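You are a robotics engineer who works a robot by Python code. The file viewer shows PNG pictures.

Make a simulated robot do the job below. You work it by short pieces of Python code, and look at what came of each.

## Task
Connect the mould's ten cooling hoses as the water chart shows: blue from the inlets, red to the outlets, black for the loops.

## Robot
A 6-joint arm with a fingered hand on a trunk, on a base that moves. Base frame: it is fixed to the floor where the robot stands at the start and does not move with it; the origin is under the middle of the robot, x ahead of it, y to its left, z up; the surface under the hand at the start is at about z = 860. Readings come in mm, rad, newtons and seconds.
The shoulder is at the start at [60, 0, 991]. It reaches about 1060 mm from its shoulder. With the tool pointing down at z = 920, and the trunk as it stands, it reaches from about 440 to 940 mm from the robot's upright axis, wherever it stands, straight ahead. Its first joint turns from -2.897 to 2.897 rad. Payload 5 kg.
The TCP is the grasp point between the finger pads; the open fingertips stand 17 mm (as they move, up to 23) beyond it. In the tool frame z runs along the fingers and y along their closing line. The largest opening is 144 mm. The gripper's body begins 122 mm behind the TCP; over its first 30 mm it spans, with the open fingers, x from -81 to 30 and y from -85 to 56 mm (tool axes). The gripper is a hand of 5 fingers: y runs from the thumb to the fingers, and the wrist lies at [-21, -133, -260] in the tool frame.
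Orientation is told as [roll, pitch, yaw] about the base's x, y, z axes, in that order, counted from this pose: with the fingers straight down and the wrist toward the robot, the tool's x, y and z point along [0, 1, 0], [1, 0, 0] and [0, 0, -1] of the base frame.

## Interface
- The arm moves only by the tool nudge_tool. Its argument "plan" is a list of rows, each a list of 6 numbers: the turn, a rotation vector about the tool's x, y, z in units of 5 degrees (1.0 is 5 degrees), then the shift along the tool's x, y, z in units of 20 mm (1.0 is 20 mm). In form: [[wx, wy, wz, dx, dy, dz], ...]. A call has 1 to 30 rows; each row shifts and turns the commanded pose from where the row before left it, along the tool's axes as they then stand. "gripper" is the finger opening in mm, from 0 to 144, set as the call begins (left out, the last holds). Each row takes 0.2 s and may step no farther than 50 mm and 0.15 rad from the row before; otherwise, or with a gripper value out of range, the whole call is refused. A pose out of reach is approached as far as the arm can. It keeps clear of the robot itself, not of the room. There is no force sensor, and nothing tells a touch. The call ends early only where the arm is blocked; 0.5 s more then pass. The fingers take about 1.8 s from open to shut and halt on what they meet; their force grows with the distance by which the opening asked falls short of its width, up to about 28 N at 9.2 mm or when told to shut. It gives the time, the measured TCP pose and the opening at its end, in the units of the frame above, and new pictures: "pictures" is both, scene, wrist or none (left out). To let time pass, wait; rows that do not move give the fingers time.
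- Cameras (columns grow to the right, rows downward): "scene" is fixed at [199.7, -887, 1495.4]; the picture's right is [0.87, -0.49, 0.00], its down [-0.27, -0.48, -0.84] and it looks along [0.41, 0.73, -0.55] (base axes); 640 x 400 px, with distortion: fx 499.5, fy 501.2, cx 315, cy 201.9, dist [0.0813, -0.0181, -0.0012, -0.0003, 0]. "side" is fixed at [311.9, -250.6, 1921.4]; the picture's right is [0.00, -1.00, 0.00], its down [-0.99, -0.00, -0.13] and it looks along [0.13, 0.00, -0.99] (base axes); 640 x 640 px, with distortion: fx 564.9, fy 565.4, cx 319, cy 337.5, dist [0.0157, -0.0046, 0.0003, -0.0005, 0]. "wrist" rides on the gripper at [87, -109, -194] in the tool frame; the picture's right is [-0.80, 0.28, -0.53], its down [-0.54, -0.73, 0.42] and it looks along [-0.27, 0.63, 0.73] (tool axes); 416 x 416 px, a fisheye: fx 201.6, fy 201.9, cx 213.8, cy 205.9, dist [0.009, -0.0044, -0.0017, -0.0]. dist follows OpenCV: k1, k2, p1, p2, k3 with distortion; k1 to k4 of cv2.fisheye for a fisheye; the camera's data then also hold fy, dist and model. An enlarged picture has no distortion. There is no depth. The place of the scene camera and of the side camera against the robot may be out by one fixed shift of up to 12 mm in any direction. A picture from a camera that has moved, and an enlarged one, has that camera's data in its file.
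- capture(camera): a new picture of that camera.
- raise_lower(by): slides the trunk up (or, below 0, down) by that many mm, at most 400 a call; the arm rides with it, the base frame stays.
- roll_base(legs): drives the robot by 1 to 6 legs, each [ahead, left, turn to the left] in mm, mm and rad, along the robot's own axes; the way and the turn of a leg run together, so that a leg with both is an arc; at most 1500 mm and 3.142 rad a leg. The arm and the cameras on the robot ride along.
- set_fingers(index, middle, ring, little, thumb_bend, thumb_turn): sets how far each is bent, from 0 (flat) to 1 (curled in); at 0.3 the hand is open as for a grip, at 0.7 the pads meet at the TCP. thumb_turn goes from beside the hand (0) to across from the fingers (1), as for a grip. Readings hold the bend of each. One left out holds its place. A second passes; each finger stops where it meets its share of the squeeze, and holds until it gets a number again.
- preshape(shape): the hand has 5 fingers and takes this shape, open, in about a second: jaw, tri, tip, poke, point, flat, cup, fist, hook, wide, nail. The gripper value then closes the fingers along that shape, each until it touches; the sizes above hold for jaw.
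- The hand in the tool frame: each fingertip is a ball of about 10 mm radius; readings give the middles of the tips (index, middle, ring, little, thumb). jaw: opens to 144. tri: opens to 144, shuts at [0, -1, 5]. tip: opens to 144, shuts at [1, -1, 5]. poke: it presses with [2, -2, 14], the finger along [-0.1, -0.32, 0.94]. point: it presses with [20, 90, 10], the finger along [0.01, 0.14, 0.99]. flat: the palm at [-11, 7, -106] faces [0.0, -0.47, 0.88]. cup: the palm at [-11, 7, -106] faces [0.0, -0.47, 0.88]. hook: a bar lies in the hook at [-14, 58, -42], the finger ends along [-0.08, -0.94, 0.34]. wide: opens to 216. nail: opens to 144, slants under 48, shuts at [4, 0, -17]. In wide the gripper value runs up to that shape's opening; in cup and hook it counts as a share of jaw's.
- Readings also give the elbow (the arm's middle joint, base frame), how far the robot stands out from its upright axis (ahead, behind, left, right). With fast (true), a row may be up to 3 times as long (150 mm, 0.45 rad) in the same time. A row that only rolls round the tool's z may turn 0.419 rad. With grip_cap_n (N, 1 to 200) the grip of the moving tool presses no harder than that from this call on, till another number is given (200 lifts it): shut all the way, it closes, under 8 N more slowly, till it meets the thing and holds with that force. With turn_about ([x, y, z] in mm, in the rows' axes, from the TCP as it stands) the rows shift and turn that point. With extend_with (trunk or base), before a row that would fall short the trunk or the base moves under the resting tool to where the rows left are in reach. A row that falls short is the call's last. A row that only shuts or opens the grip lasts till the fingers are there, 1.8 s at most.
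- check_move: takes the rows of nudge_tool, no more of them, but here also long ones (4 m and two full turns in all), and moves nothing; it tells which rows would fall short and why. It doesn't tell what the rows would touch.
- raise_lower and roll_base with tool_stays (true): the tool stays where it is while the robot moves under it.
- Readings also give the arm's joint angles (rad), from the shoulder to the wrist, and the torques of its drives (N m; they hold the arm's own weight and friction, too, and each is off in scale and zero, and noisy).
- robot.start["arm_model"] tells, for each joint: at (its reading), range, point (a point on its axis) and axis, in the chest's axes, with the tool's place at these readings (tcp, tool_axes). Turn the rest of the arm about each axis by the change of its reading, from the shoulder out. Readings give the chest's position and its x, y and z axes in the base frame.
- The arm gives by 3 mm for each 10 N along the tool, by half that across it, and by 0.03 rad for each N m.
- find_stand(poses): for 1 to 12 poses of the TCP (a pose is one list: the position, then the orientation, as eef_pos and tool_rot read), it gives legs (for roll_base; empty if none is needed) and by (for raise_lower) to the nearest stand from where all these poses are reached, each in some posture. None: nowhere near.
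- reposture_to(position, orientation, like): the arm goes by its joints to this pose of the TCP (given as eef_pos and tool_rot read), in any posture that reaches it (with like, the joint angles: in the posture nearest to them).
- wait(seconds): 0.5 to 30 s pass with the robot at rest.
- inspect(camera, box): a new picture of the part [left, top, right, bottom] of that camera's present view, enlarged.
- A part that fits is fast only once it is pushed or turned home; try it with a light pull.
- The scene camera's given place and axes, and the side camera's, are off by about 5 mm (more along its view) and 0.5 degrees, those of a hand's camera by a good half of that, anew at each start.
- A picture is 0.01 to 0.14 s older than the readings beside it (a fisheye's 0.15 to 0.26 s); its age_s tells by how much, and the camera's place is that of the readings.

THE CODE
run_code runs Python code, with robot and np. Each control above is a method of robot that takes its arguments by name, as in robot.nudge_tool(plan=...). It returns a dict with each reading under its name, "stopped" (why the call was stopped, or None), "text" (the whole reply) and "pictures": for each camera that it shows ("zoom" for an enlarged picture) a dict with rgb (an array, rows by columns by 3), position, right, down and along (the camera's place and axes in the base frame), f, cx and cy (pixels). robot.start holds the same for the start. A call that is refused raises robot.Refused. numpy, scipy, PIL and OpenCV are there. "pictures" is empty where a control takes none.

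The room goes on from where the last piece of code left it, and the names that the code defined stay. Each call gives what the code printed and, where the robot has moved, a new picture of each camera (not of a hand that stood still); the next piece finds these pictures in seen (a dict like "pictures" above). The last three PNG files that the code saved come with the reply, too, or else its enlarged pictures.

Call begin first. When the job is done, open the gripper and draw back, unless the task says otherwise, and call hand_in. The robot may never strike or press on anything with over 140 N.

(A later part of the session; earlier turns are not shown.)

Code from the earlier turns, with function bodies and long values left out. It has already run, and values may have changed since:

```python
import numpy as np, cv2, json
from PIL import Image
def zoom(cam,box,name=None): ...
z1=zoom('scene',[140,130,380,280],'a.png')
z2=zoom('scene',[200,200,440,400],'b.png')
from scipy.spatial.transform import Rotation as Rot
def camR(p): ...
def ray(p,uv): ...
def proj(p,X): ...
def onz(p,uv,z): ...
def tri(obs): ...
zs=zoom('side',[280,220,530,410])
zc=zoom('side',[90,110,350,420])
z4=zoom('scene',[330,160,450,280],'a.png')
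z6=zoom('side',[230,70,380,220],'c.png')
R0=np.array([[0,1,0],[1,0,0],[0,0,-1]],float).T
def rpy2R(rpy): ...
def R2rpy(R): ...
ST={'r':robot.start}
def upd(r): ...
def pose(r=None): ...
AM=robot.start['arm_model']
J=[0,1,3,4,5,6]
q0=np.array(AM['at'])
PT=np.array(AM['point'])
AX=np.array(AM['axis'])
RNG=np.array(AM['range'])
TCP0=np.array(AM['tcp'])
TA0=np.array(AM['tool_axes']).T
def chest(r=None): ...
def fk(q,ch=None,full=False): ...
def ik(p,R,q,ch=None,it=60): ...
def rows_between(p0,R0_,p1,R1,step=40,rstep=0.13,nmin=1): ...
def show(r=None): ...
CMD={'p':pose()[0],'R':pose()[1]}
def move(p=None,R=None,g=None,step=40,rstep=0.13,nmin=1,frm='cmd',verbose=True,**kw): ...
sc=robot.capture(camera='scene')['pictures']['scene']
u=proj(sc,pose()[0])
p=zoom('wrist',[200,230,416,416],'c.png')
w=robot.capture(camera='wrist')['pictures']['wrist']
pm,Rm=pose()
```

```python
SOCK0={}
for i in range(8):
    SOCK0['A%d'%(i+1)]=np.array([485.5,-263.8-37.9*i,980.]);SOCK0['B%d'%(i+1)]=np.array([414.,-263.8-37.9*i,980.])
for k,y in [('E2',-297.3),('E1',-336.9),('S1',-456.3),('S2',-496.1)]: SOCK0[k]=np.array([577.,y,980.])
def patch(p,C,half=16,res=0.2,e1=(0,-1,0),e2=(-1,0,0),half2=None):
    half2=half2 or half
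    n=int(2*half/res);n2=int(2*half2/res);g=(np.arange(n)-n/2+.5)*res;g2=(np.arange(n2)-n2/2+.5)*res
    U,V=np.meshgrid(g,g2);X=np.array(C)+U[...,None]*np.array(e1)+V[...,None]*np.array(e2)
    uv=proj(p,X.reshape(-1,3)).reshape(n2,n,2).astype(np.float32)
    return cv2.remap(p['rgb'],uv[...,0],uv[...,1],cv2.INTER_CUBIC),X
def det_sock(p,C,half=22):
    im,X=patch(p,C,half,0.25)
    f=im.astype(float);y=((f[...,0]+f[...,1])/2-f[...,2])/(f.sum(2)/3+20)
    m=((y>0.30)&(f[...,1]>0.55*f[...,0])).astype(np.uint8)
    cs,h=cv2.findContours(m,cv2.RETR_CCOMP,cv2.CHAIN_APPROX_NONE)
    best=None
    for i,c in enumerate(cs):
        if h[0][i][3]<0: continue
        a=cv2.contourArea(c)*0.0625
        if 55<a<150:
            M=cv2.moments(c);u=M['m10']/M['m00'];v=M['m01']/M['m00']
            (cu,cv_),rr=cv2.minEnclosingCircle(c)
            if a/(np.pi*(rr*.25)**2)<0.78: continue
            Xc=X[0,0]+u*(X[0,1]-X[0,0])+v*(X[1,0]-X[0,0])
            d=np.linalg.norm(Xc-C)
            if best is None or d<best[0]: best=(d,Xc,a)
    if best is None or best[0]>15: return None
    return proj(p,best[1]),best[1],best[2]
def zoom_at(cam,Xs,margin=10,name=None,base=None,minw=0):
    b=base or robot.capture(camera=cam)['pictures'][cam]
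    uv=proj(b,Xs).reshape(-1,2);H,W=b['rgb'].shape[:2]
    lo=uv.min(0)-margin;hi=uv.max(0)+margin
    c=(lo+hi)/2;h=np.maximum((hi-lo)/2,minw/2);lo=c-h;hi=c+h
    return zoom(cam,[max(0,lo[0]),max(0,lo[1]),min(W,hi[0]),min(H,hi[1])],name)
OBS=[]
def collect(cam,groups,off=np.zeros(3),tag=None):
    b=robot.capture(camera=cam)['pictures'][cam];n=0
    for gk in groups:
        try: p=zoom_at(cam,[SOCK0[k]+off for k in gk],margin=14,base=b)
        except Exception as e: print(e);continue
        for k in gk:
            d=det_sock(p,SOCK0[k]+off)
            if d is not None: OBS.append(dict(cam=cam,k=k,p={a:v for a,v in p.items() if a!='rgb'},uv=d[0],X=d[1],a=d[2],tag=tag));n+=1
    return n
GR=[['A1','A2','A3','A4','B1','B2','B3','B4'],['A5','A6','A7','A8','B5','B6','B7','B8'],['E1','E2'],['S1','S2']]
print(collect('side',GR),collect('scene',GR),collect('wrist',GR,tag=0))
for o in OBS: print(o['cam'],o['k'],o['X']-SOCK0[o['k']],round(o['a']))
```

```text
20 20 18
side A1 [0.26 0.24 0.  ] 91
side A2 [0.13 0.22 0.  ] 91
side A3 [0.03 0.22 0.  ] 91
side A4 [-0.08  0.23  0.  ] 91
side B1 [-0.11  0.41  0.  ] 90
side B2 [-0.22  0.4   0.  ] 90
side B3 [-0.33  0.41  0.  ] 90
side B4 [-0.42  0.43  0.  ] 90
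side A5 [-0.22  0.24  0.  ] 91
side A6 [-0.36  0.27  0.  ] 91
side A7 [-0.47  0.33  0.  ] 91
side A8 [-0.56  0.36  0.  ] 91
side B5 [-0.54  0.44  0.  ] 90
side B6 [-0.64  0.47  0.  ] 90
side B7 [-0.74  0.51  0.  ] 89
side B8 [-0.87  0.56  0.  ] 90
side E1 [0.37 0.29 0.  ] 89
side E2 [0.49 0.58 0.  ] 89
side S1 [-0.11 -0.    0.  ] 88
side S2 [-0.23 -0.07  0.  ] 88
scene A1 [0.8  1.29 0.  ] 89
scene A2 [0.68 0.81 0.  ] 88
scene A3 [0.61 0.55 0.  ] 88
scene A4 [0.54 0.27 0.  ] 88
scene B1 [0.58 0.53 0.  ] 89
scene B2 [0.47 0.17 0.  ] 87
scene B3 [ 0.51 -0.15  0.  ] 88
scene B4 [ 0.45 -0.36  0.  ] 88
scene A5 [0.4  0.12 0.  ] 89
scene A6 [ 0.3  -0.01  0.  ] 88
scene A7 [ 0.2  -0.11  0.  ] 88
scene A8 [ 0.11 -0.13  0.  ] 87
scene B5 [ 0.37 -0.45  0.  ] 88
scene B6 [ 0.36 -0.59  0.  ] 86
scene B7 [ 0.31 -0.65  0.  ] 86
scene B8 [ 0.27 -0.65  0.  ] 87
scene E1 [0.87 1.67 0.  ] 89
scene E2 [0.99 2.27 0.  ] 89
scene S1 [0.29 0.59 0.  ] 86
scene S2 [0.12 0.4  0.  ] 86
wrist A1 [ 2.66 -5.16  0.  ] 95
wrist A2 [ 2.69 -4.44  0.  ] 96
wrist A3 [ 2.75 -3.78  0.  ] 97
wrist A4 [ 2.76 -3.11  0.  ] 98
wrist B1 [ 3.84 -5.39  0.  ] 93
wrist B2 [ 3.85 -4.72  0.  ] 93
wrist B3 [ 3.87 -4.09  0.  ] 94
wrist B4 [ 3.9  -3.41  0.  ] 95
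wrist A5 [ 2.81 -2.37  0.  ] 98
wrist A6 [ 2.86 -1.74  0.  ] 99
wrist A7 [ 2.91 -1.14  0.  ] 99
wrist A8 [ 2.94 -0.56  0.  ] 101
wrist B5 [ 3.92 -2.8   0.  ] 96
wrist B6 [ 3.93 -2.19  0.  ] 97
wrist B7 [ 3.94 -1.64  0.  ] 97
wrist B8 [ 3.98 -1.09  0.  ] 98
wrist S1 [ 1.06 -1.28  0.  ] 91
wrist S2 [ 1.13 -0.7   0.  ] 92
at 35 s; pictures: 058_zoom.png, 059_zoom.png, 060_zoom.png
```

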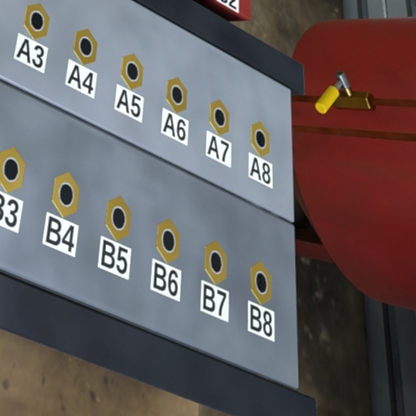

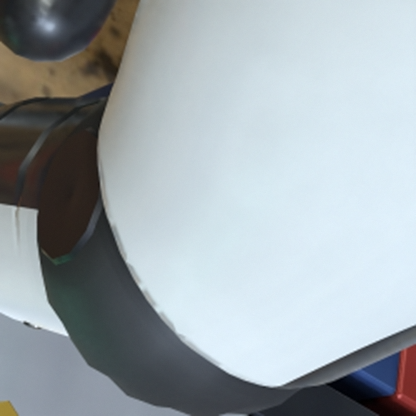

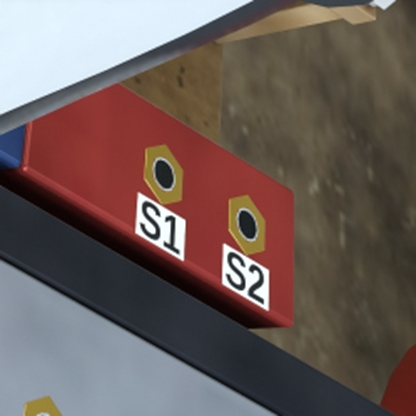

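```python
def blank(): Image.fromarray(np.zeros((8,8,3),np.uint8)).save('a.png')
def Rgrasp(n,y,phi):
    n=np.array(n,float);n/=np.linalg.norm(n);y=np.array(y,float);y=y-n*(y@n);y/=np.linalg.norm(y);m=np.cross(y,n);f=np.radians(phi)
    return np.array([np.sin(f)*n+np.cos(f)*m,y,np.cos(f)*n-np.sin(f)*m]).T
def Rins(psi,phi): return Rgrasp([0,0,-1],[np.cos(np.radians(psi)),np.sin(np.radians(psi)),0],phi)
def Rpick(az,phi):
    a=np.radians(az);n=np.array([np.cos(a),np.sin(a),0]);y=np.cross(n,[0,0,1.])*(1 if phi>0 else -1)
    return Rgrasp(n,y,phi)
def ikpath(p,R,p0=None,R0_=None,q=None,n=12,ch=None):
    if p0 is None: p0,R0_=pose()
    q=np.array(ST['r']['joint angles'] if q is None else q);rv=Rot.from_matrix(R0_.T@R).as_rotvec();emax=0
    for s in np.linspace(0,1,n+1)[1:]:
        q,e=ik(p0+(np.array(p)-p0)*s,R0_@Rot.from_rotvec(rv*s).as_matrix(),q,ch);emax=max(emax,e)
    return q,e,emax
print(Rpick(0,50)[:,2],Rpick(0,-40)[:,2])
for phi in [50,-35]:
  for k in ['B1','B8','A4','E2','S2']:
    for psi in [-90,-45,0,45,90,135,180]:
        q,e,em=ikpath(SOCK0[k]+[0,0,20],Rins(psi,phi))
        print(phi,k,psi,q[J],'OK' if e<1e-3 else 'no',round(em,3),fk(q,full=True)[2][4].round())
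for phi in [50,-35]:
  for P,az in [([755,-125,880],0),([755,90,880],0),([365,-125,880],180),([365,90,880],180)]:
        q,e,em=ikpath(P,Rpick(az,phi));print(phi,P,az,q[J],'OK' if e<1e-3 else 'no',round(em,3),fk(q,full=True)[2][4].round())
blank()
```

```text
[ 0.64  0.   -0.77] [ 0.77  0.   -0.64]
50 B1 -90 [ 0.24  0.37  1.61 -1.65  2.25  0.31] OK 0.0 [ 600. -130. 1184.]
50 B1 -45 [ 0.09 -0.07  2.14 -1.55  1.49  0.44] OK 0.0 [ 451.  -38. 1184.]
50 B1 0 [ 0.34 -0.57  2.55 -1.29  0.49  0.14] OK 0.0 [ 281.  -78. 1184.]
50 B1 45 [ 1.05 -0.48  2.49  0.92  1.07 -3.  ] no 0.13 [ 189. -226. 1184.]
50 B1 90 [ 1.15 -0.    2.02  0.29  1.97 -3.  ] no 0.897 [ 234. -388. 1201.]
50 B1 135 [ 0.93  0.35  1.49 -0.67  2.86 -3.  ] no 1.82 [ 398. -451. 1242.]
50 B1 180 [ 0.8   1.86  0.34 -2.86  2.86 -3.  ] no 3.226 [ 532. -491.  640.]
50 B8 -90 [ 0.63  0.71  1.08 -1.65  1.95  0.1 ] OK 0.0 [ 600. -396. 1184.]
50 B8 -45 [ 0.66  0.2   1.83 -1.49  0.94  0.36] OK 0.0 [ 451. -303. 1184.]
50 B8 0 [ 1.   -0.03  2.1   1.25  0.21 -2.56] OK 0.0 [ 281. -343. 1184.]
50 B8 45 [ 1.31  0.23  1.78  0.78  1.33 -3.  ] no 0.327 [ 190. -491. 1186.]
50 B8 90 [ 1.3   0.72  0.99 -0.04  2.47 -3.  ] no 1.059 [ 239. -652. 1208.]
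50 B8 135 [ 1.28  0.86  0.61 -1.03  2.86 -3.  ] no 2.236 [ 259. -670. 1271.]
50 B8 180 [ 1.    1.63  0.35 -2.86  2.86 -2.91] no 2.862 [ 462. -623.  800.]
50 A4 -90 [ 0.38  0.67  1.14 -1.73  2.24  0.1 ] OK 0.0 [ 671. -244. 1184.]
50 A4 -45 [ 0.31  0.18  1.85 -1.53  1.29  0.39] OK 0.0 [ 523. -152. 1184.]
50 A4 0 [ 0.58 -0.19  2.26 -1.37  0.22  0.26] OK 0.0 [ 352. -192. 1184.]
50 A4 45 [ 1.04 -0.07  2.14  0.98  1.03 -3.  ] no 0.186 [ 260. -340. 1184.]
50 A4 90 [ 1.12  0.36  1.58  0.29  2.01 -3.  ] no 0.832 [ 304. -502. 1199.]
50 A4 135 [ 1.    0.68  1.   -0.75  2.86 -3.  ] no 1.839 [ 419. -560. 1238.]
50 A4 180 [ 0.81  1.75  0.33 -2.86  2.86 -2.95] no 3.054 [ 551. -522.  720.]
50 E2 -90 [ 0.23  0.95  0.67 -2.1   2.72 -0.34] OK 0.0 [ 763. -164. 1184.]
50 E2 -45 [ 0.13  0.37  1.59 -1.54  1.51  0.32] OK 0.0 [ 614.  -72. 1184.]
50 E2 0 [ 0.28 -0.05  2.12 -1.49  0.52  0.38] OK 0.0 [ 444. -112. 1184.]
50 E2 45 [ 0.73 -0.08  2.15  1.14  0.72 -2.99] OK 0.0 [ 351. -260. 1184.]
50 E2 90 [ 0.9   0.31  1.66  0.49  1.75 -3.  ] no 0.624 [ 393. -425. 1192.]
50 E2 135 [ 0.8   0.75  0.91 -0.56  2.86 -3.  ] no 1.595 [ 532. -492. 1227.]
50 E2 180 [ 0.66  1.96  0.05 -2.86  2.86 -3.  ] no 3.206 [ 612. -429.  680.]
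50 S2 -90 [ 0.47  1.15  0.33 -1.86  2.37 -0.28] no 0.169 [ 722. -341. 1173.]
50 S2 -45 [ 0.45  0.54  1.35 -1.46  1.22  0.2 ] OK 0.0 [ 614. -270. 1184.]
50 S2 0 [ 0.68  0.2   1.83 -0.92  0.15 -0.2 ] OK 0.0 [ 444. -310. 1184.]
50 S2 45 [ 1.    0.33  1.65  0.92  1.03 -3.  ] no 0.066 [ 351. -459. 1184.]
50 S2 90 [ 1.08  0.86  0.8   0.22  2.2  -3.  ] no 0.689 [ 393. -623. 1194.]
50 S2 135 [ 1.04  1.25  0.23 -0.3   2.86 -3.  ] no 1.421 [ 443. -649. 1140.]
50 S2 180 [ 0.81  1.84  0.03 -2.86  2.86 -3.  ] no 2.988 [ 563. -535.  777.]
-35 B1 -90 [ 0.6  -0.61  2.53 -0.7   0.53  1.46] OK 0.0 [ 247. -130. 1201.]
-35 B1 -45 [ 1.11 -0.3   2.31  0.73  0.99 -0.96] OK 0.0 [ 202. -287. 1201.]
-35 B1 0 [ 1.09  0.16  1.84  0.33  1.7  -1.66] OK 0.0 [ 281. -430. 1201.]
-35 B1 45 [ 0.9   0.5   1.37 -0.31  2.41 -2.39] OK 0.0 [ 438. -476. 1201.]
-35 B1 90 [ 0.14  0.51  0.68 -2.86  2.86 -3.  ] no 2.579 [ 625.  -79. 1473.]
-35 B1 135 [ 0.37  0.5   1.36 -1.58  2.86 -3.  ] no 0.894 [ 625. -223. 1204.]
-35 B1 180 [ 0.19  0.19  1.79 -1.4   2.21  2.45] OK 0.0 [ 547.  -97. 1201.]
-35 B8 -90 [1.13 0.03 1.99 0.43 0.36 0.13] OK 0.0 [ 247. -396. 1201.]
-35 B8 -45 [ 1.32  0.39  1.53  0.59  1.24 -1.08] OK 0.0 [ 202. -553. 1201.]
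-35 B8 0 [ 1.26  1.01  0.51 -0.04  2.36 -1.79] OK 0.0 [ 281. -696. 1201.]
-35 B8 45 [ 1.12  1.09  0.43 -0.19  2.56 -2.21] no 0.506 [ 383. -665. 1183.]
-35 B8 90 [ 0.56  0.88  0.24 -2.86  2.86 -3.  ] no 2.491 [ 610. -346. 1400.]
-35 B8 135 [ 0.68  0.92  0.64 -2.03  2.86 -3.  ] no 2.419 [ 613. -453. 1216.]
-35 B8 180 [ 0.64  0.5   1.37 -1.44  1.93  2.21] OK 0.0 [ 547. -362. 1201.]
-35 A4 -90 [ 0.75 -0.19  2.22 -0.54  0.34  1.32] OK 0.0 [ 319. -244. 1201.]
-35 A4 -45 [ 1.08  0.08  1.94  0.74  0.96 -0.93] OK 0.0 [ 273. -401. 1201.]
-35 A4 0 [ 1.08  0.53  1.32  0.28  1.82 -1.59] OK 0.0 [ 352. -544. 1201.]
-35 A4 45 [ 0.49  0.73  0.48 -2.83  2.86 -2.91] no 2.487 [ 620. -303. 1407.]
-35 A4 90 [ 0.32  0.85  0.13 -2.86  2.86 -3.  ] no 2.539 [ 638. -195. 1456.]
-35 A4 135 [ 0.47  0.78  0.83 -1.96  2.86 -3.  ] no 2.433 [ 672. -313. 1238.]
-35 A4 180 [ 0.36  0.47  1.41 -1.48  2.19  2.27] OK 0.0 [ 619. -211. 1201.]
-35 E2 -90 [ 0.43 -0.11  2.13 -1.02  0.55  1.88] OK 0.0 [ 410. -164. 1201.]
-35 E2 -45 [ 0.81  0.05  1.97  0.77  0.72 -0.66] OK 0.0 [ 365. -321. 1201.]
-35 E2 0 [ 0.88  0.48  1.39  0.41  1.6  -1.39] OK 0.0 [ 444. -464. 1201.]
-35 E2 45 [ 0.76  1.21  0.14 -1.05  2.86 -2.87] no 0.483 [ 595. -507. 1205.]
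-35 E2 90 [ 0.13  1.13  0.03 -2.86  2.86 -3.  ] no 2.325 [ 751.  -90. 1306.]
-35 E2 135 [ 0.25  0.83  0.56 -2.33  2.86 -3.  ] no 2.437 [ 721. -171. 1315.]
-35 E2 180 [ 0.2   0.68  1.08 -1.67  2.54  2.08] OK 0.0 [ 710. -131. 1201.]
-35 S2 -90 [ 0.8   0.21  1.77 -0.39  0.37  1.13] OK 0.0 [ 410. -363. 1201.]
-35 S2 -45 [ 1.04  0.48  1.39  0.61  1.02 -0.77] OK 0.0 [ 365. -520. 1201.]
-35 S2 0 [ 1.04  1.07  0.43  0.14  2.1  -1.44] no 0.08 [ 429. -637. 1193.]
-35 S2 45 [ 0.93  1.13  0.39 -0.13  2.52 -2.07] no 0.478 [ 505. -596. 1170.]
-35 S2 90 [ 0.79  1.13  0.37 -0.24  2.56 -2.44] no 0.941 [ 584. -526. 1178.]
-35 S2 135 [ 0.51  1.08  0.26 -2.16  2.86 -3.  ] no 2.407 [ 688. -354. 1255.]
-35 S2 180 [ 0.47  1.01  0.52 -1.81  2.52  1.71] OK 0.0 [ 710. -329. 1201.]
50 [755, -125, 880] 0 [-0.02  0.4   1.87 -1.55  0.79  2.67] OK 0.0 [ 571.    8. 1066.]
50 [755, 90, 880] 0 [-0.41  0.51  1.7  -1.45  1.16  2.61] OK 0.0 [ 571.  223. 1066.]
50 [365, -125, 880] 180 [ 0.48  0.5   1.73 -0.49  2.24 -2.69] OK 0.0 [ 549. -258. 1066.]
50 [365, 90, 880] 180 [ 0.09  0.35  1.95 -0.04  1.93 -2.27] OK 0.0 [ 549.  -43. 1066.]
-35 [755, -125, 880] 0 [ 0.47  0.52  1.72  1.05  1.19 -3.  ] no 0.604 [ 555. -253. 1055.]
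-35 [755, 90, 880] 0 [ 0.08  0.39  1.93  1.47  0.83 -3.  ] no 0.579 [ 554.  -38. 1054.]
-35 [365, -125, 880] 180 [-0.02  0.42  1.9  -1.4   2.17  0.7 ] OK 0.0 [ 566.    8. 1047.]
-35 [365, 90, 880] 180 [-0.42  0.53  1.73 -1.31  2.52  0.7 ] OK 0.0 [ 566.  223. 1047.]
at 35 s; pictures: a.png
```

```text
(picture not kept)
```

```python
upd(robot.preshape(shape='tip'))
CAL=[([450,-300,1080],0,45),([450,-420,1060],-30,45),([500,-330,1070],-50,40),([470,-380,1120],15,30),([520,-300,1120],-20,15),([470,-330,1120],-30,-15),([430,-250,1100],0,50)]
POSES={}
for i,(P,psi,phi) in enumerate(CAL):
    R=Rins(psi,phi);q,e,em=ikpath(P,R)
    if em>1e-2: print('skip',i);continue
    move(P,R,g=40);upd(robot.wait(seconds=0.5))
    n=collect('wrist',GR,off=np.array([2,-2,0]),tag=i+1);POSES[i+1]=(pose(),CMD['p'].copy(),CMD['R'].copy(),ST['r']['joint angles'],chest())
    w=robot.capture(camera='wrist')['pictures']['wrist'];pm,Rm=pose()
    print(i,n,Rm.T@(w['position']-pm),fk(ST['r']['joint angles'])[0]-pm,ST['r']['robot x, y, heading'],ST['r']['chest position'])
blank()
```

```text
moved [ 450.2 -299.5 1079.7] err [ 0.2  0.5 -0.3] rerr [ 0.37  0.06 -0.23] w 42.7
0 17 [  87.53 -109.47 -194.18] [-1.94 -0.13  0.35] [2.1, -0.6, -0.002] [-0.5, 0.0, 991.2]
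moved [ 448.7 -418.8 1059.2] err [-1.3  1.2 -0.8] rerr [ 0.22 -0.13  0.26] w 41.3
1 19 [  88.18 -106.74 -193.69] [-0.47 -1.34  1.46] [2.1, -0.6, -0.002] [-0.1, -0.3, 991.2]
moved [ 499.8 -329.8 1069.8] err [-0.2  0.2 -0.2] rerr [-0.19  0.05 -0.02] w 41.3
2 20 [  87.99 -110.12 -194.52] [-1.79 -0.34 -0.11] [2.1, -0.6, -0.002] [0.2, -0.2, 991.2]
moved [ 468.4 -378.8 1119.9] err [-1.6  1.2 -0.1] rerr [-0.06 -0.08 -0.16] w 41.3
3 19 [  88.08 -108.12 -194.32] [-0.43 -0.5   0.57] [2.1, -0.6, -0.002] [-0.3, -0.4, 991.2]
moved [ 520.3 -298.7 1119.7] err [ 0.3  1.3 -0.3] rerr [-0.07 -0.16 -0.4 ] w 41.3
4 14 [  88.87 -110.1  -195.42] [-2.48 -0.91  0.05] [2.1, -0.6, -0.002] [-0.1, -0.2, 991.2]
moved [ 470.5 -328.4 1120.3] err [0.5 1.6 0.3] rerr [ 0.02 -0.34  0.15] w 41.3
5 10 [  88.24 -108.54 -193.55] [-1.31 -0.68  1.73] [2.1, -0.6, -0.002] [-0.3, -0.5, 991.2]
moved [ 447.1 -279.9 1109.2] err [ 17.1 -29.9   9.2] rerr [ 25.71  -7.08 -10.56] w 41.3
6 15 [  87.44 -110.07 -192.91] [-2.24 -0.86  0.3 ] [2.1, -0.6, -0.002] [-0.5, -0.1, 991.2]
at 51 s; pictures: scene, wrist, side, a.png
```

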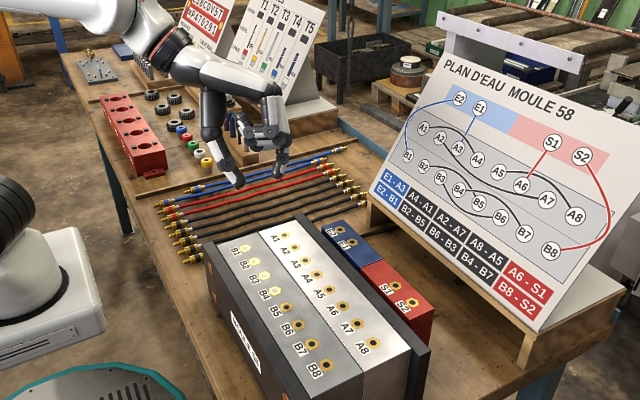

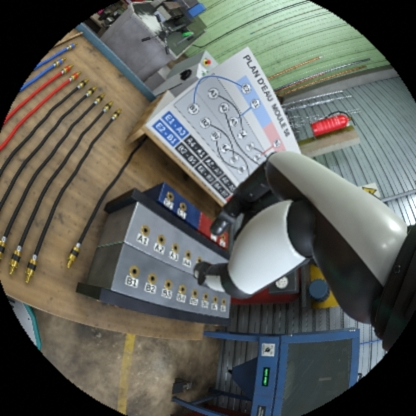

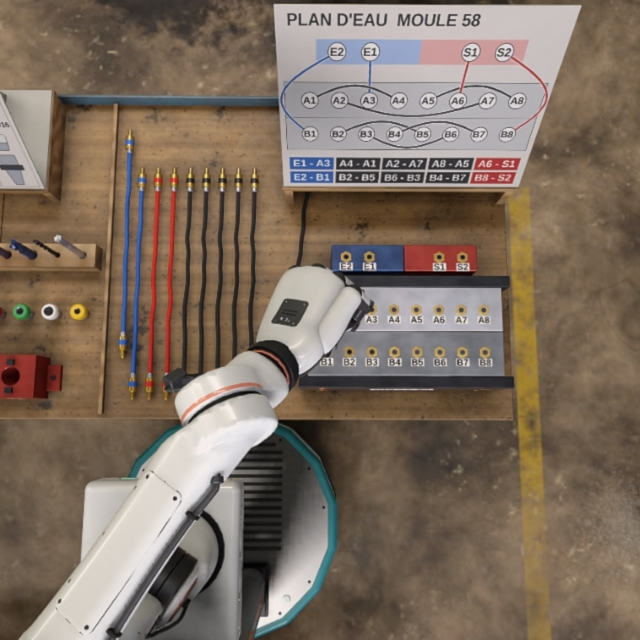

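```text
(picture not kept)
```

```python
print(ST['r']['text'])
pm,Rm=pose()
rows=rows_between(pm,Rm,CMD['p'],CMD['R'])
print(robot.check_move(plan=rows)['text'])
for i in POSES: print(i,POSES[i][3])
blank()
```

```text
time_s: 51.4
eef_pos: [447.2, -279.9, 1109.0]
tool_rot: [-0.411, -0.078, -0.207]
grip_width: 41.3
shape: tip
bend: [0.59, 0.93, 0.95, 0.96, 0.59, 1.0]
fingertips: [[-0.5, 28.9, 5.4], [-12.3, -4.7, -67.0], [-34.9, -10.3, -79.0], [-52.7, -12.5, -88.3], [-0.3, -30.2, 4.4]]
joint angles: [0.579, -0.419, 0.0, 2.049, -0.3, 0.81, -0.665]
joint torques: [2.38, -9.2, -0.04, -18.9, -0.08, -2.08, -0.29]
elbow: [-28.5, 57.9, 1329.8]
trunk travel left (down, up): [-400.0, 190.0]
robot x, y, heading: [2.1, -0.6, -0.002]
stands out: [514.0, 319.0, 319.0, 335.0]
chest position: [-0.5, -0.1, 991.2]
chest axes: [[1.0, 0.0, -0.0001], [0.0, 1.0, -0.0001], [0.0001, 0.0001, 1.0]]
would fall short: row 1, 2, 3, 4 (row 1: the arm would meet the robot's body; short by 9.0 mm and 0.122 rad; the last pose is in reach with the trunk moved by 50.0 mm; with extend_with the robot looks for a place from which the rows are in reach)
fingertips at the last pose, as now bent (base frame): [[458.0, -255.0, 1096.0], [424.0, -207.0, 1151.0], [419.0, -213.0, 1177.0], [417.0, -217.0, 1196.0], [398.0, -254.0, 1097.0]]
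1 [0.469, -0.459, 0.0, 2.236, -0.672, 0.552, -0.52]
2 [0.522, -0.084, 0.0, 1.965, -1.236, 0.848, 0.106]
3 [0.269, 0.112, 0.0, 1.689, -1.368, 1.457, 0.23]
4 [0.88, -0.162, 0.0, 1.805, 0.271, 0.984, -1.803]
5 [0.538, -0.122, 0.0, 1.716, -0.393, 1.012, -0.497]
6 [0.935, -0.091, 0.0, 1.71, 0.188, 1.22, -0.82]
7 [0.579, -0.419, 0.0, 2.049, -0.3, 0.81, -0.665]
at 51 s; pictures: scene, wrist, side, a.png
```

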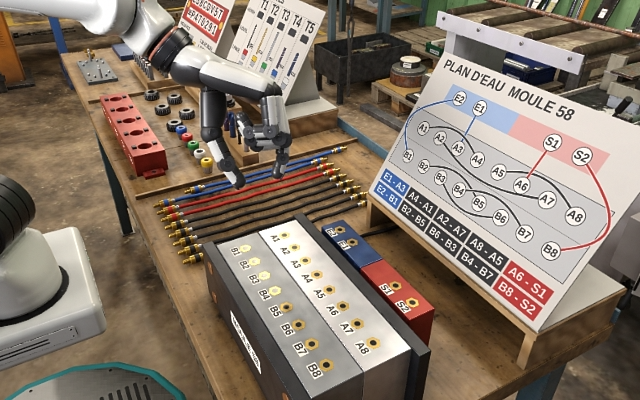

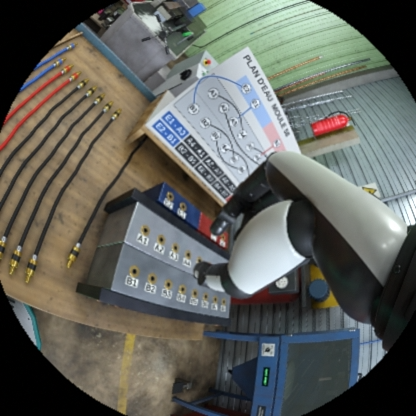

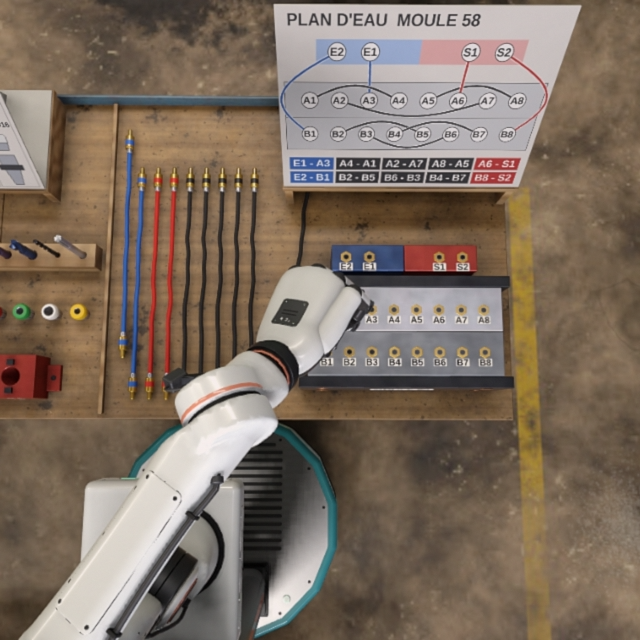

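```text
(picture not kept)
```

```python
from scipy.optimize import least_squares
KEYS=list(SOCK0)
def corr(p,c):
    R=camR(p);q=dict(p);q['position']=np.array(p['position'])+R@c[:3];R2=R@Rot.from_rotvec(c[3:]).as_matrix()
    q['right'],q['down'],q['along']=R2.T;return q
def model(s):
    # s: x,y,z,yaw, pitch, rowgap, manifold dx,dy,dz, mpitch
    c,sn=np.cos(s[3]),np.sin(s[3]);out={}
    loc={}
    for i in range(8):
        loc['A%d'%(i+1)]=[0,-s[4]*(i-3.5),0];loc['B%d'%(i+1)]=[-s[5],-s[4]*(i-3.5),0]
    for k,j in [('E2',2.5),('E1',1.5),('S1',-1.5),('S2',-2.5)]: loc[k]=[s[6],s[7]+j*s[9],s[8]]
    for k,v in loc.items(): out[k]=np.array([s[0]+c*v[0]-sn*v[1],s[1]+sn*v[0]+c*v[1],s[2]+v[2]])
    return out
def resid(x,obs,per=False):
    S=model(x[:10]);cc={'wrist':x[10:16],'side':x[16:22],'scene':x[22:28]};out=[]
    for o in obs:
        p=corr(o['p'],cc[o['cam']]);v=ray(p,o['uv']);d=S[o['k']]-p['position'];e=d-v*(d@v);out.append(e)
    out=np.array(out)
    if per:return out
    return np.r_[out.ravel(),x[10:13]/10,x[13:16]*20,x[16:19]/50,x[22:25]/50]
x0=np.r_[485.5,-396.4,975,0,38,72,92,0,0,40,np.zeros(18)]
sol=least_squares(resid,x0,args=(OBS,),x_scale=np.r_[1,1,1,.003,.2,1,1,1,1,.2,np.tile([1,1,1,.003,.003,.003],3)],loss='soft_l1')
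x=sol.x;print(x[:10]);print(x[10:].reshape(3,6)*[1,1,1,57.3,57.3,57.3])
E=resid(x,OBS,True)
for cam,tag in [('side',None),('scene',None)]+[('wrist',t) for t in range(8)]:
    m=np.array([o['cam']==cam and o['tag']==tag for o in OBS]);print(cam,tag,m.sum(),E[m].mean(0),E[m].std(0))
blank()
```

```text
[ 489.63 -405.54  971.37    0.     38.02   71.83   91.74   -0.16    0.21   39.99]
[[-2.63  2.42 -0.07  0.22  0.2   0.14]
 [-0.25 -7.09  8.97 -0.27  0.57 -0.18]
 [ 6.61  1.49 -4.3  -0.63  0.09  0.08]]
side None 20 [ 0.  0. -0.] [0.05 0.07 0.01]
scene None 20 [ 0. -0.  0.] [0.02 0.02 0.02]
wrist 0 18 [-0.06 -0.34  0.31] [0.07 0.05 0.1 ]
wrist 1 17 [-0.25 -0.02 -0.17] [0.18 0.05 0.2 ]
wrist 2 19 [-1.03 -0.45  0.57] [0.47 0.21 0.22]
wrist 3 20 [ 0.65  0.27 -0.82] [0.16 0.15 0.49]
wrist 4 19 [ 0.56  0.56 -0.04] [0.12 0.11 0.17]
wrist 5 14 [ 0.1  -0.06 -0.03] [0.2  0.18 0.18]
wrist 6 10 [-0.31  0.46 -0.15] [0.13 0.21 0.03]
wrist 7 15 [-0.03 -0.19  0.19] [0.07 0.09 0.09]
at 51 s; pictures: a.png
```

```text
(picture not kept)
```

```python
CAL0=x.copy();CC={'wrist':x[10:16],'side':x[16:22],'scene':x[22:28]};SOCK=model(x[:10])
r=upd(robot.nudge_tool(plan=[[0]*6]));show()
r=upd(robot.roll_base(legs=[[-90,-200,0]]));print(r['text'])
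CMD['p'],CMD['R']=pose()
blank()
```

```text
t 51.7 pos [447.2, -279.9, 1109.0] rot [-0.411, -0.078, -0.207] w 41.3 q [0.579, -0.419, 0.0, 2.049, -0.3, 0.81, -0.665] stop None
time_s: 53.4
eef_pos: [355.7, -478.3, 1108.2]
tool_rot: [-0.415, -0.077, -0.208]
grip_width: 41.3
shape: tip
bend: [0.59, 0.93, 0.95, 0.96, 0.59, 1.0]
fingertips: [[-0.5, 28.9, 5.4], [-12.3, -4.7, -67.0], [-34.9, -10.3, -79.0], [-52.7, -12.5, -88.3], [-0.3, -30.2, 4.4]]
joint angles: [0.578, -0.419, 0.0, 2.049, -0.307, 0.81, -0.66]
joint torques: [1.36, -9.13, 0.25, -18.74, -0.3, -2.3, -0.28]
elbow: [-120.8, -140.0, 1332.5]
trunk travel left (down, up): [-400.0, 190.0]
robot x, y, heading: [-89.3, -194.8, 0.002]
stands out: [514.0, 319.0, 319.0, 334.0]
chest position: [-90.0, -198.4, 991.5]
chest axes: [[1.0, -0.0015, -0.0003], [0.0015, 1.0, -0.0004], [0.0003, 0.0004, 1.0]]
at 53 s; pictures: scene, wrist, side, a.png
```

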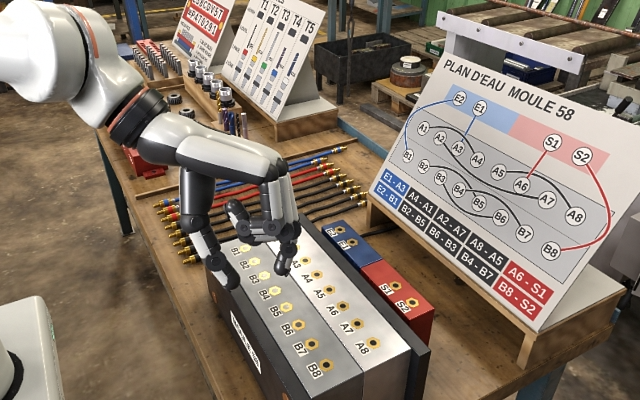

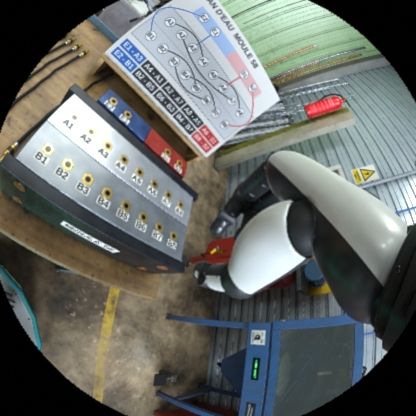

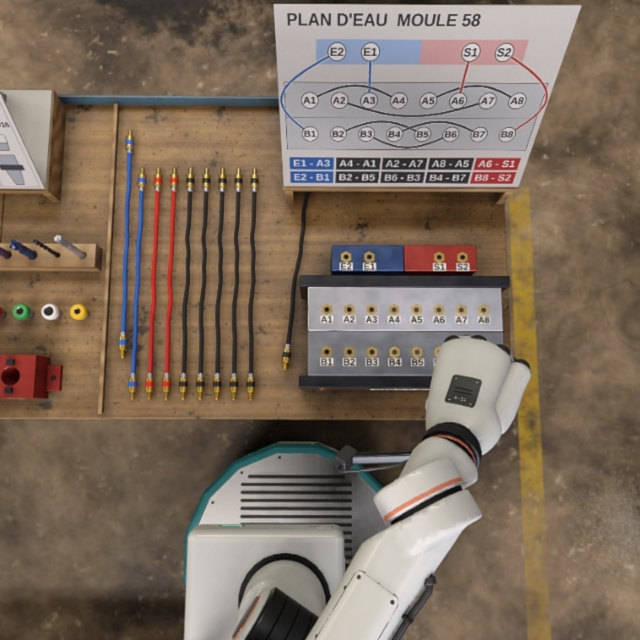

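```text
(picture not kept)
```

```python
class Short(Exception): pass
def move(p=None,R=None,g=None,step=40,rstep=0.13,nmin=1,verbose=True,check=True,hold=0,**kw):
    p0,R0_=CMD['p'],CMD['R']
    p=p0 if p is None else np.array(p,float); R=R0_ if R is None else R
    rows=rows_between(p0,R0_,p,R,step,rstep,nmin)
    if check and (np.linalg.norm(p-p0)>25 or np.linalg.norm(R-R0_)>0.1):
        t=robot.check_move(plan=rows if len(rows)<=30 else rows_between(p0,R0_,p,R,1e4,10,30))['text']
        if 'fall short' in t.split('\n')[0] and not t.startswith('no'): raise Short(t.split('\n')[0])
    rows=rows+[[0]*6]*hold
    for i in range(0,len(rows),30):
        a=dict(plan=rows[i:i+30],**kw)
        if g is not None and i==0:a['gripper']=g
        r=upd(robot.nudge_tool(**a))
        if r['stopped']: 
            CMD['p'],CMD['R']=pose(); raise Short('STOPPED '+str(r['stopped']))
    CMD['p'],CMD['R']=p,R
    pm,Rm=pose();re=np.degrees(Rot.from_matrix(Rm@R.T).as_rotvec())
    if verbose: print('moved',pm,'err',pm-p,'rerr',re,'w',r['grip_width'])
    if np.linalg.norm(pm-p)>12 or np.linalg.norm(re)>4:
        CMD['p'],CMD['R']=pose(); raise Short('off '+r['text'])
    return r
def cz(cam,Xs,margin=10,name=None,minw=0):
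    b=corr(robot.capture(camera=cam)['pictures'][cam],CC[cam])
    return corr(zoom_at(cam,Xs,margin,name,base=b,minw=minw),CC[cam])
def cap(cam): return corr(robot.capture(camera=cam)['pictures'][cam],CC[cam])
def t2w(X,ps=None):
    p,R=ps or pose(); return np.array(X,float)@R.T+p
def w2t(X,ps=None):
    p,R=ps or pose(); return (np.array(X,float)-p)@R
pm,Rm=pose();PS1=(pm,Rm)
h1=cz('scene',t2w([[0,0,20],[-80,90,-100],[30,-90,-150],[30,90,-100]]),5,'a.png')
print(robot.check_move(plan=[[0,0,0,0,0,-1]])['text'])
for P,psi,phi in [([450,-380,1100],0,45),([480,-330,1080],-25,50)]:
    move(P,Rins(psi,phi));upd(robot.wait(seconds=0.5));n0=len(OBS)
    collect('wrist',GR[:2],off=np.array([3,-3,-6]),tag=10+psi)
    E=resid(CAL0,OBS[n0:],True);print(len(E),E.mean(0),E.std(0),ST['r']['joint angles'])
PS2=pose();h2=cz('scene',t2w([[0,0,20],[-80,90,-100],[30,-90,-150],[30,90,-100]]),5,'b.png')
h3=cz('side',t2w([[0,0,20],[-80,90,-100],[30,-90,-150],[30,90,-100]]),5,'c.png')
```

```text
would fall short: row 1 (row 1: the arm would meet the robot's body; short by 13.0 mm and 0.0 rad; the last pose is in reach with the trunk moved by -50.0 mm; with extend_with the robot looks for a place from which the rows are in reach)
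fingertips at the last pose, as now bent (base frame): [[385.0, -479.0, 1124.0], [350.0, -454.0, 1192.0], [340.0, -468.0, 1212.0], [335.0, -479.0, 1227.0], [326.0, -466.0, 1121.0]]
moved [ 450.7 -380.2 1099.5] err [ 0.7 -0.2 -0.5] rerr [ 0.14 -0.11 -0.17] w 41.3
16 [ 0.04  0.11 -0.1 ] [0.12 0.09 0.18] [0.04, -0.288, 0.0, 2.054, -1.127, 0.888, -0.072]
moved [ 481.  -330.1 1080.5] err [ 1.  -0.1  0.5] rerr [ 0.26  0.07 -0.04] w 41.3
14 [-0.51 -0.47  0.8 ] [0.08 0.14 0.07] [-0.194, 0.089, 0.0, 1.758, -1.527, 1.555, 0.176]
at 58 s; pictures: scene, wrist, side, a.png, b.png, c.png
```

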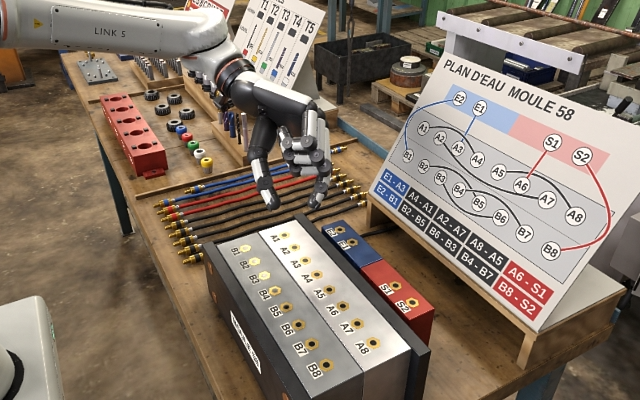

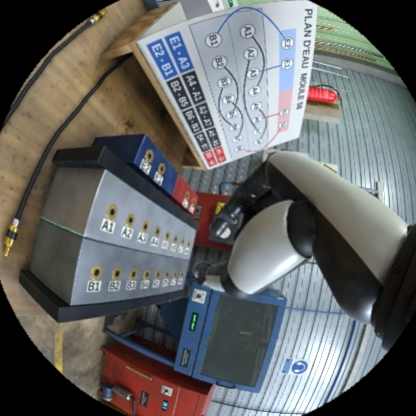

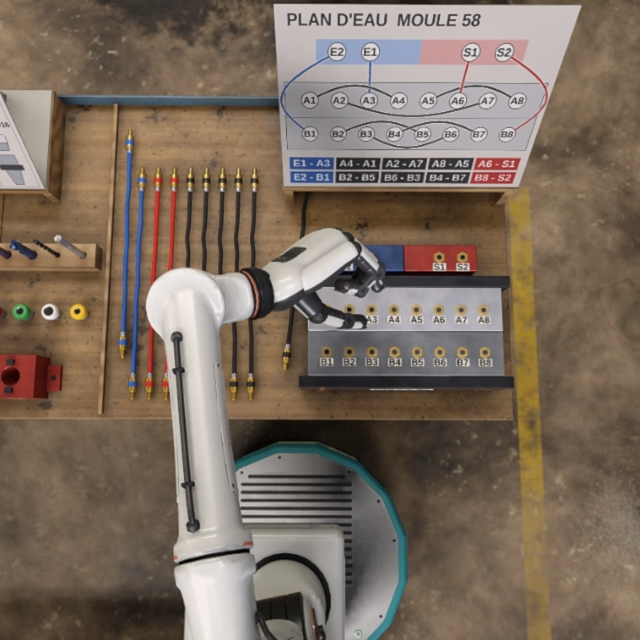

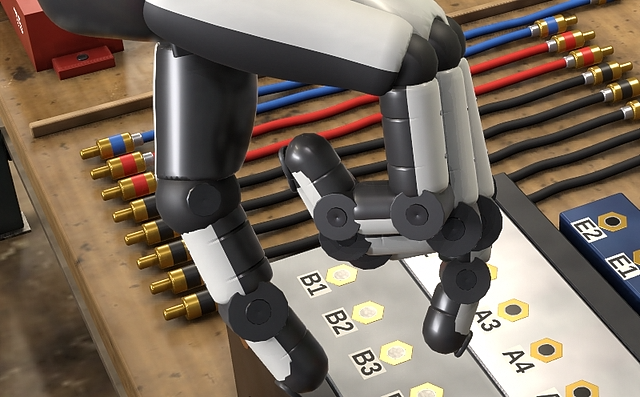

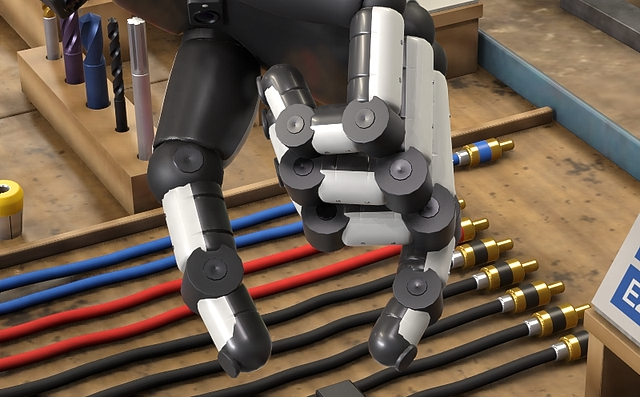

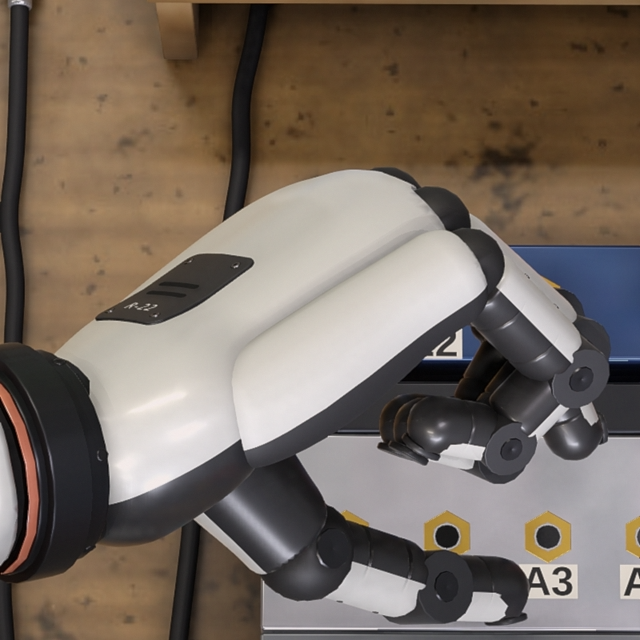

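```python
def rel(p,ps):
    q=dict(p);q['position']=w2t(p['position'],ps);R=ps[1].T@camR(p);q['right'],q['down'],q['along']=R.T;return q
a1,a2,a3=rel(h1,PS1),rel(h2,PS2),rel(h3,PS2)
for nm,ob in {'litPIP':[(a1,(417,214)),(a2,(364,119)),(a3,(579,378))],'litDIP':[(a1,(336,216)),(a2,(295,124)),(a3,(511,449))],
 'thIP':[(a1,(258,311)),(a2,(213,269)),(a3,(446,582))],'thMCP':[(a1,(203,199)),(a2,(186,160)),(a3,(331,546))],'ringPIP':[(a1,(455,228)),(a2,(401,170))],'idxDIP':[(a1,(466,281)),(a2,(417,287))],
 'idxtip':[(a1,(444,331)),(a2,(393,347)),(a3,(572,433))],'thtip':[(a1,(303,368)),(a2,(246,346))]}.items(): print(nm,*tri(ob))
print(ST['r']['fingertips'])
zc_,z1_=corr(zc,CC['side']),corr(z1,CC['scene'])
print('tip blue2',*tri([(zc_,(138,598)),(z1_,(38,201))]))
print('tip blue2 far',*tri([(zc_,(160,118)),(z1_,(497,76))]))
print('tip blue1 far',*tri([(zc_,(135,40)),(z1_,(549,46))]))
print('tip blk5',*tri([(zc_,(383,598)),(z1_,(115,349))]))
s=cap('side');c=cap('scene')
print('table near edge',onz(s,(200,419),860),'right edge',onz(s,(512,300),860),'far',onz(s,(200,105),860),'divider',onz(s,(101,412),870),onz(s,(116,105),870))
zs_=corr(zs,CC['side']);z2_=corr(z2,CC['scene'])
for nm,uv in {'front plate L':(49,477),'front plate R':(598,507),'mould BL':(72,474),'mould AR':(567,250),'back plate L':(51,219),'back plate R':(587,250),'man L':(133,141),'man R':(502,207)}.items(): print(nm,onz(zs_,uv,971))
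print('backplate top',*tri([(zs_,(587,220)),(z2_,(541,300))]))
z6_=corr(z6,CC['side']);z4_=corr(z4,CC['scene']);print('chart corner',*tri([(z6_,(229,494)),(z4_,(248,104))]),'leg',*tri([(z6_,(243,570)),(z4_,(241,222))]))
print('chart top L',*tri([(s,(275,4)),(c,(444,50))]))
blank()
```

```text
litPIP [-72.26  20.5  -63.53] [1.0, 0.7, 0.4]
litDIP [-61.49  -6.18 -66.96] [0.7, 0.4, 0.4]
thIP [-10.91 -40.5  -25.86] [0.6, 1.3, 0.7]
thMCP [-10.89 -50.62 -73.86] [0.7, 1.1, 0.4]
ringPIP [-52.86  35.28 -49.95] [0.9, 0.9]
idxDIP [ -7.92  41.86 -15.78] [0.5, 0.5]
idxtip [ 2.27 30.44  6.4 ] [0.8, 0.4, 0.7]
thtip [ -0.58 -28.91   4.59] [0.7, 0.7]
[[-0.5, 28.9, 5.4], [-12.3, -4.7, -67.0], [-34.9, -10.3, -79.0], [-52.7, -12.5, -88.3], [-0.3, -30.2, 4.4]]
tip blue2 [339.19  79.84 871.84] [0.5, 0.5]
tip blue2 far [783.41  79.65 871.05] [0.2, 0.2]
tip blue1 far [859.47 105.93 872.28] [0.2, 0.2]
tip blk5 [ 339.55 -136.18  871.99] [0.3, 0.3]
table near edge [304.14 -42.26 860.  ] right edge [ 529.3  -627.49  860.  ] far [917.71 -24.7  860.  ] divider [316.72 135.46 870.  ] [910.09 136.26 870.  ]
front plate L [ 376.27 -226.81  971.  ]
front plate R [ 357.88 -584.33  971.  ]
mould BL [ 378.26 -241.75  971.  ]
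mould AR [ 528.49 -570.7   971.  ]
back plate L [ 547.88 -226.93  971.  ]
back plate R [ 528.56 -584.07  971.  ]
man L [ 601.65 -281.53  971.  ]
man R [ 557.6  -528.24  971.  ]
backplate top [ 549.02 -585.16  969.94] [0.3, 0.3]
chart corner [ 716.8  -196.29  946.56] [0.1, 0.1] leg [ 716.99 -197.93  857.32] [0.4, 0.4]
chart top L [ 865.49 -196.75 1208.91] [0.0, 0.0]
at 58 s; pictures: a.png
```

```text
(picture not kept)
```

```python
move([560,-330,1150],Rins(-20,0))
P=np.array([363,-136,871.])
p=cz('side',[P],10,minw=64)
im,X=patch(p,P,half=32,res=0.1)
im=im.copy()
for t in range(0,640,50):
    cv2.line(im,(0,t),(12,t),(255,255,255),1);cv2.line(im,(t,0),(t,12),(255,255,255),1)
Image.fromarray(im).save('a.png')
P2=np.array([363,80,871.])
p=cz('side',[P2],10,minw=64);im,X=patch(p,P2,half=32,res=0.1);Image.fromarray(im).save('b.png')
cz('scene',[P,P+[0,60,0]],15,'c.png',minw=60);
```

```text
moved [ 560.8 -332.1 1152.2] err [ 0.8 -2.1  2.2] rerr [ 0.34 -0.06  0.18] w 41.3
at 60 s; pictures: scene, wrist, side, a.png, b.png, c.png
```

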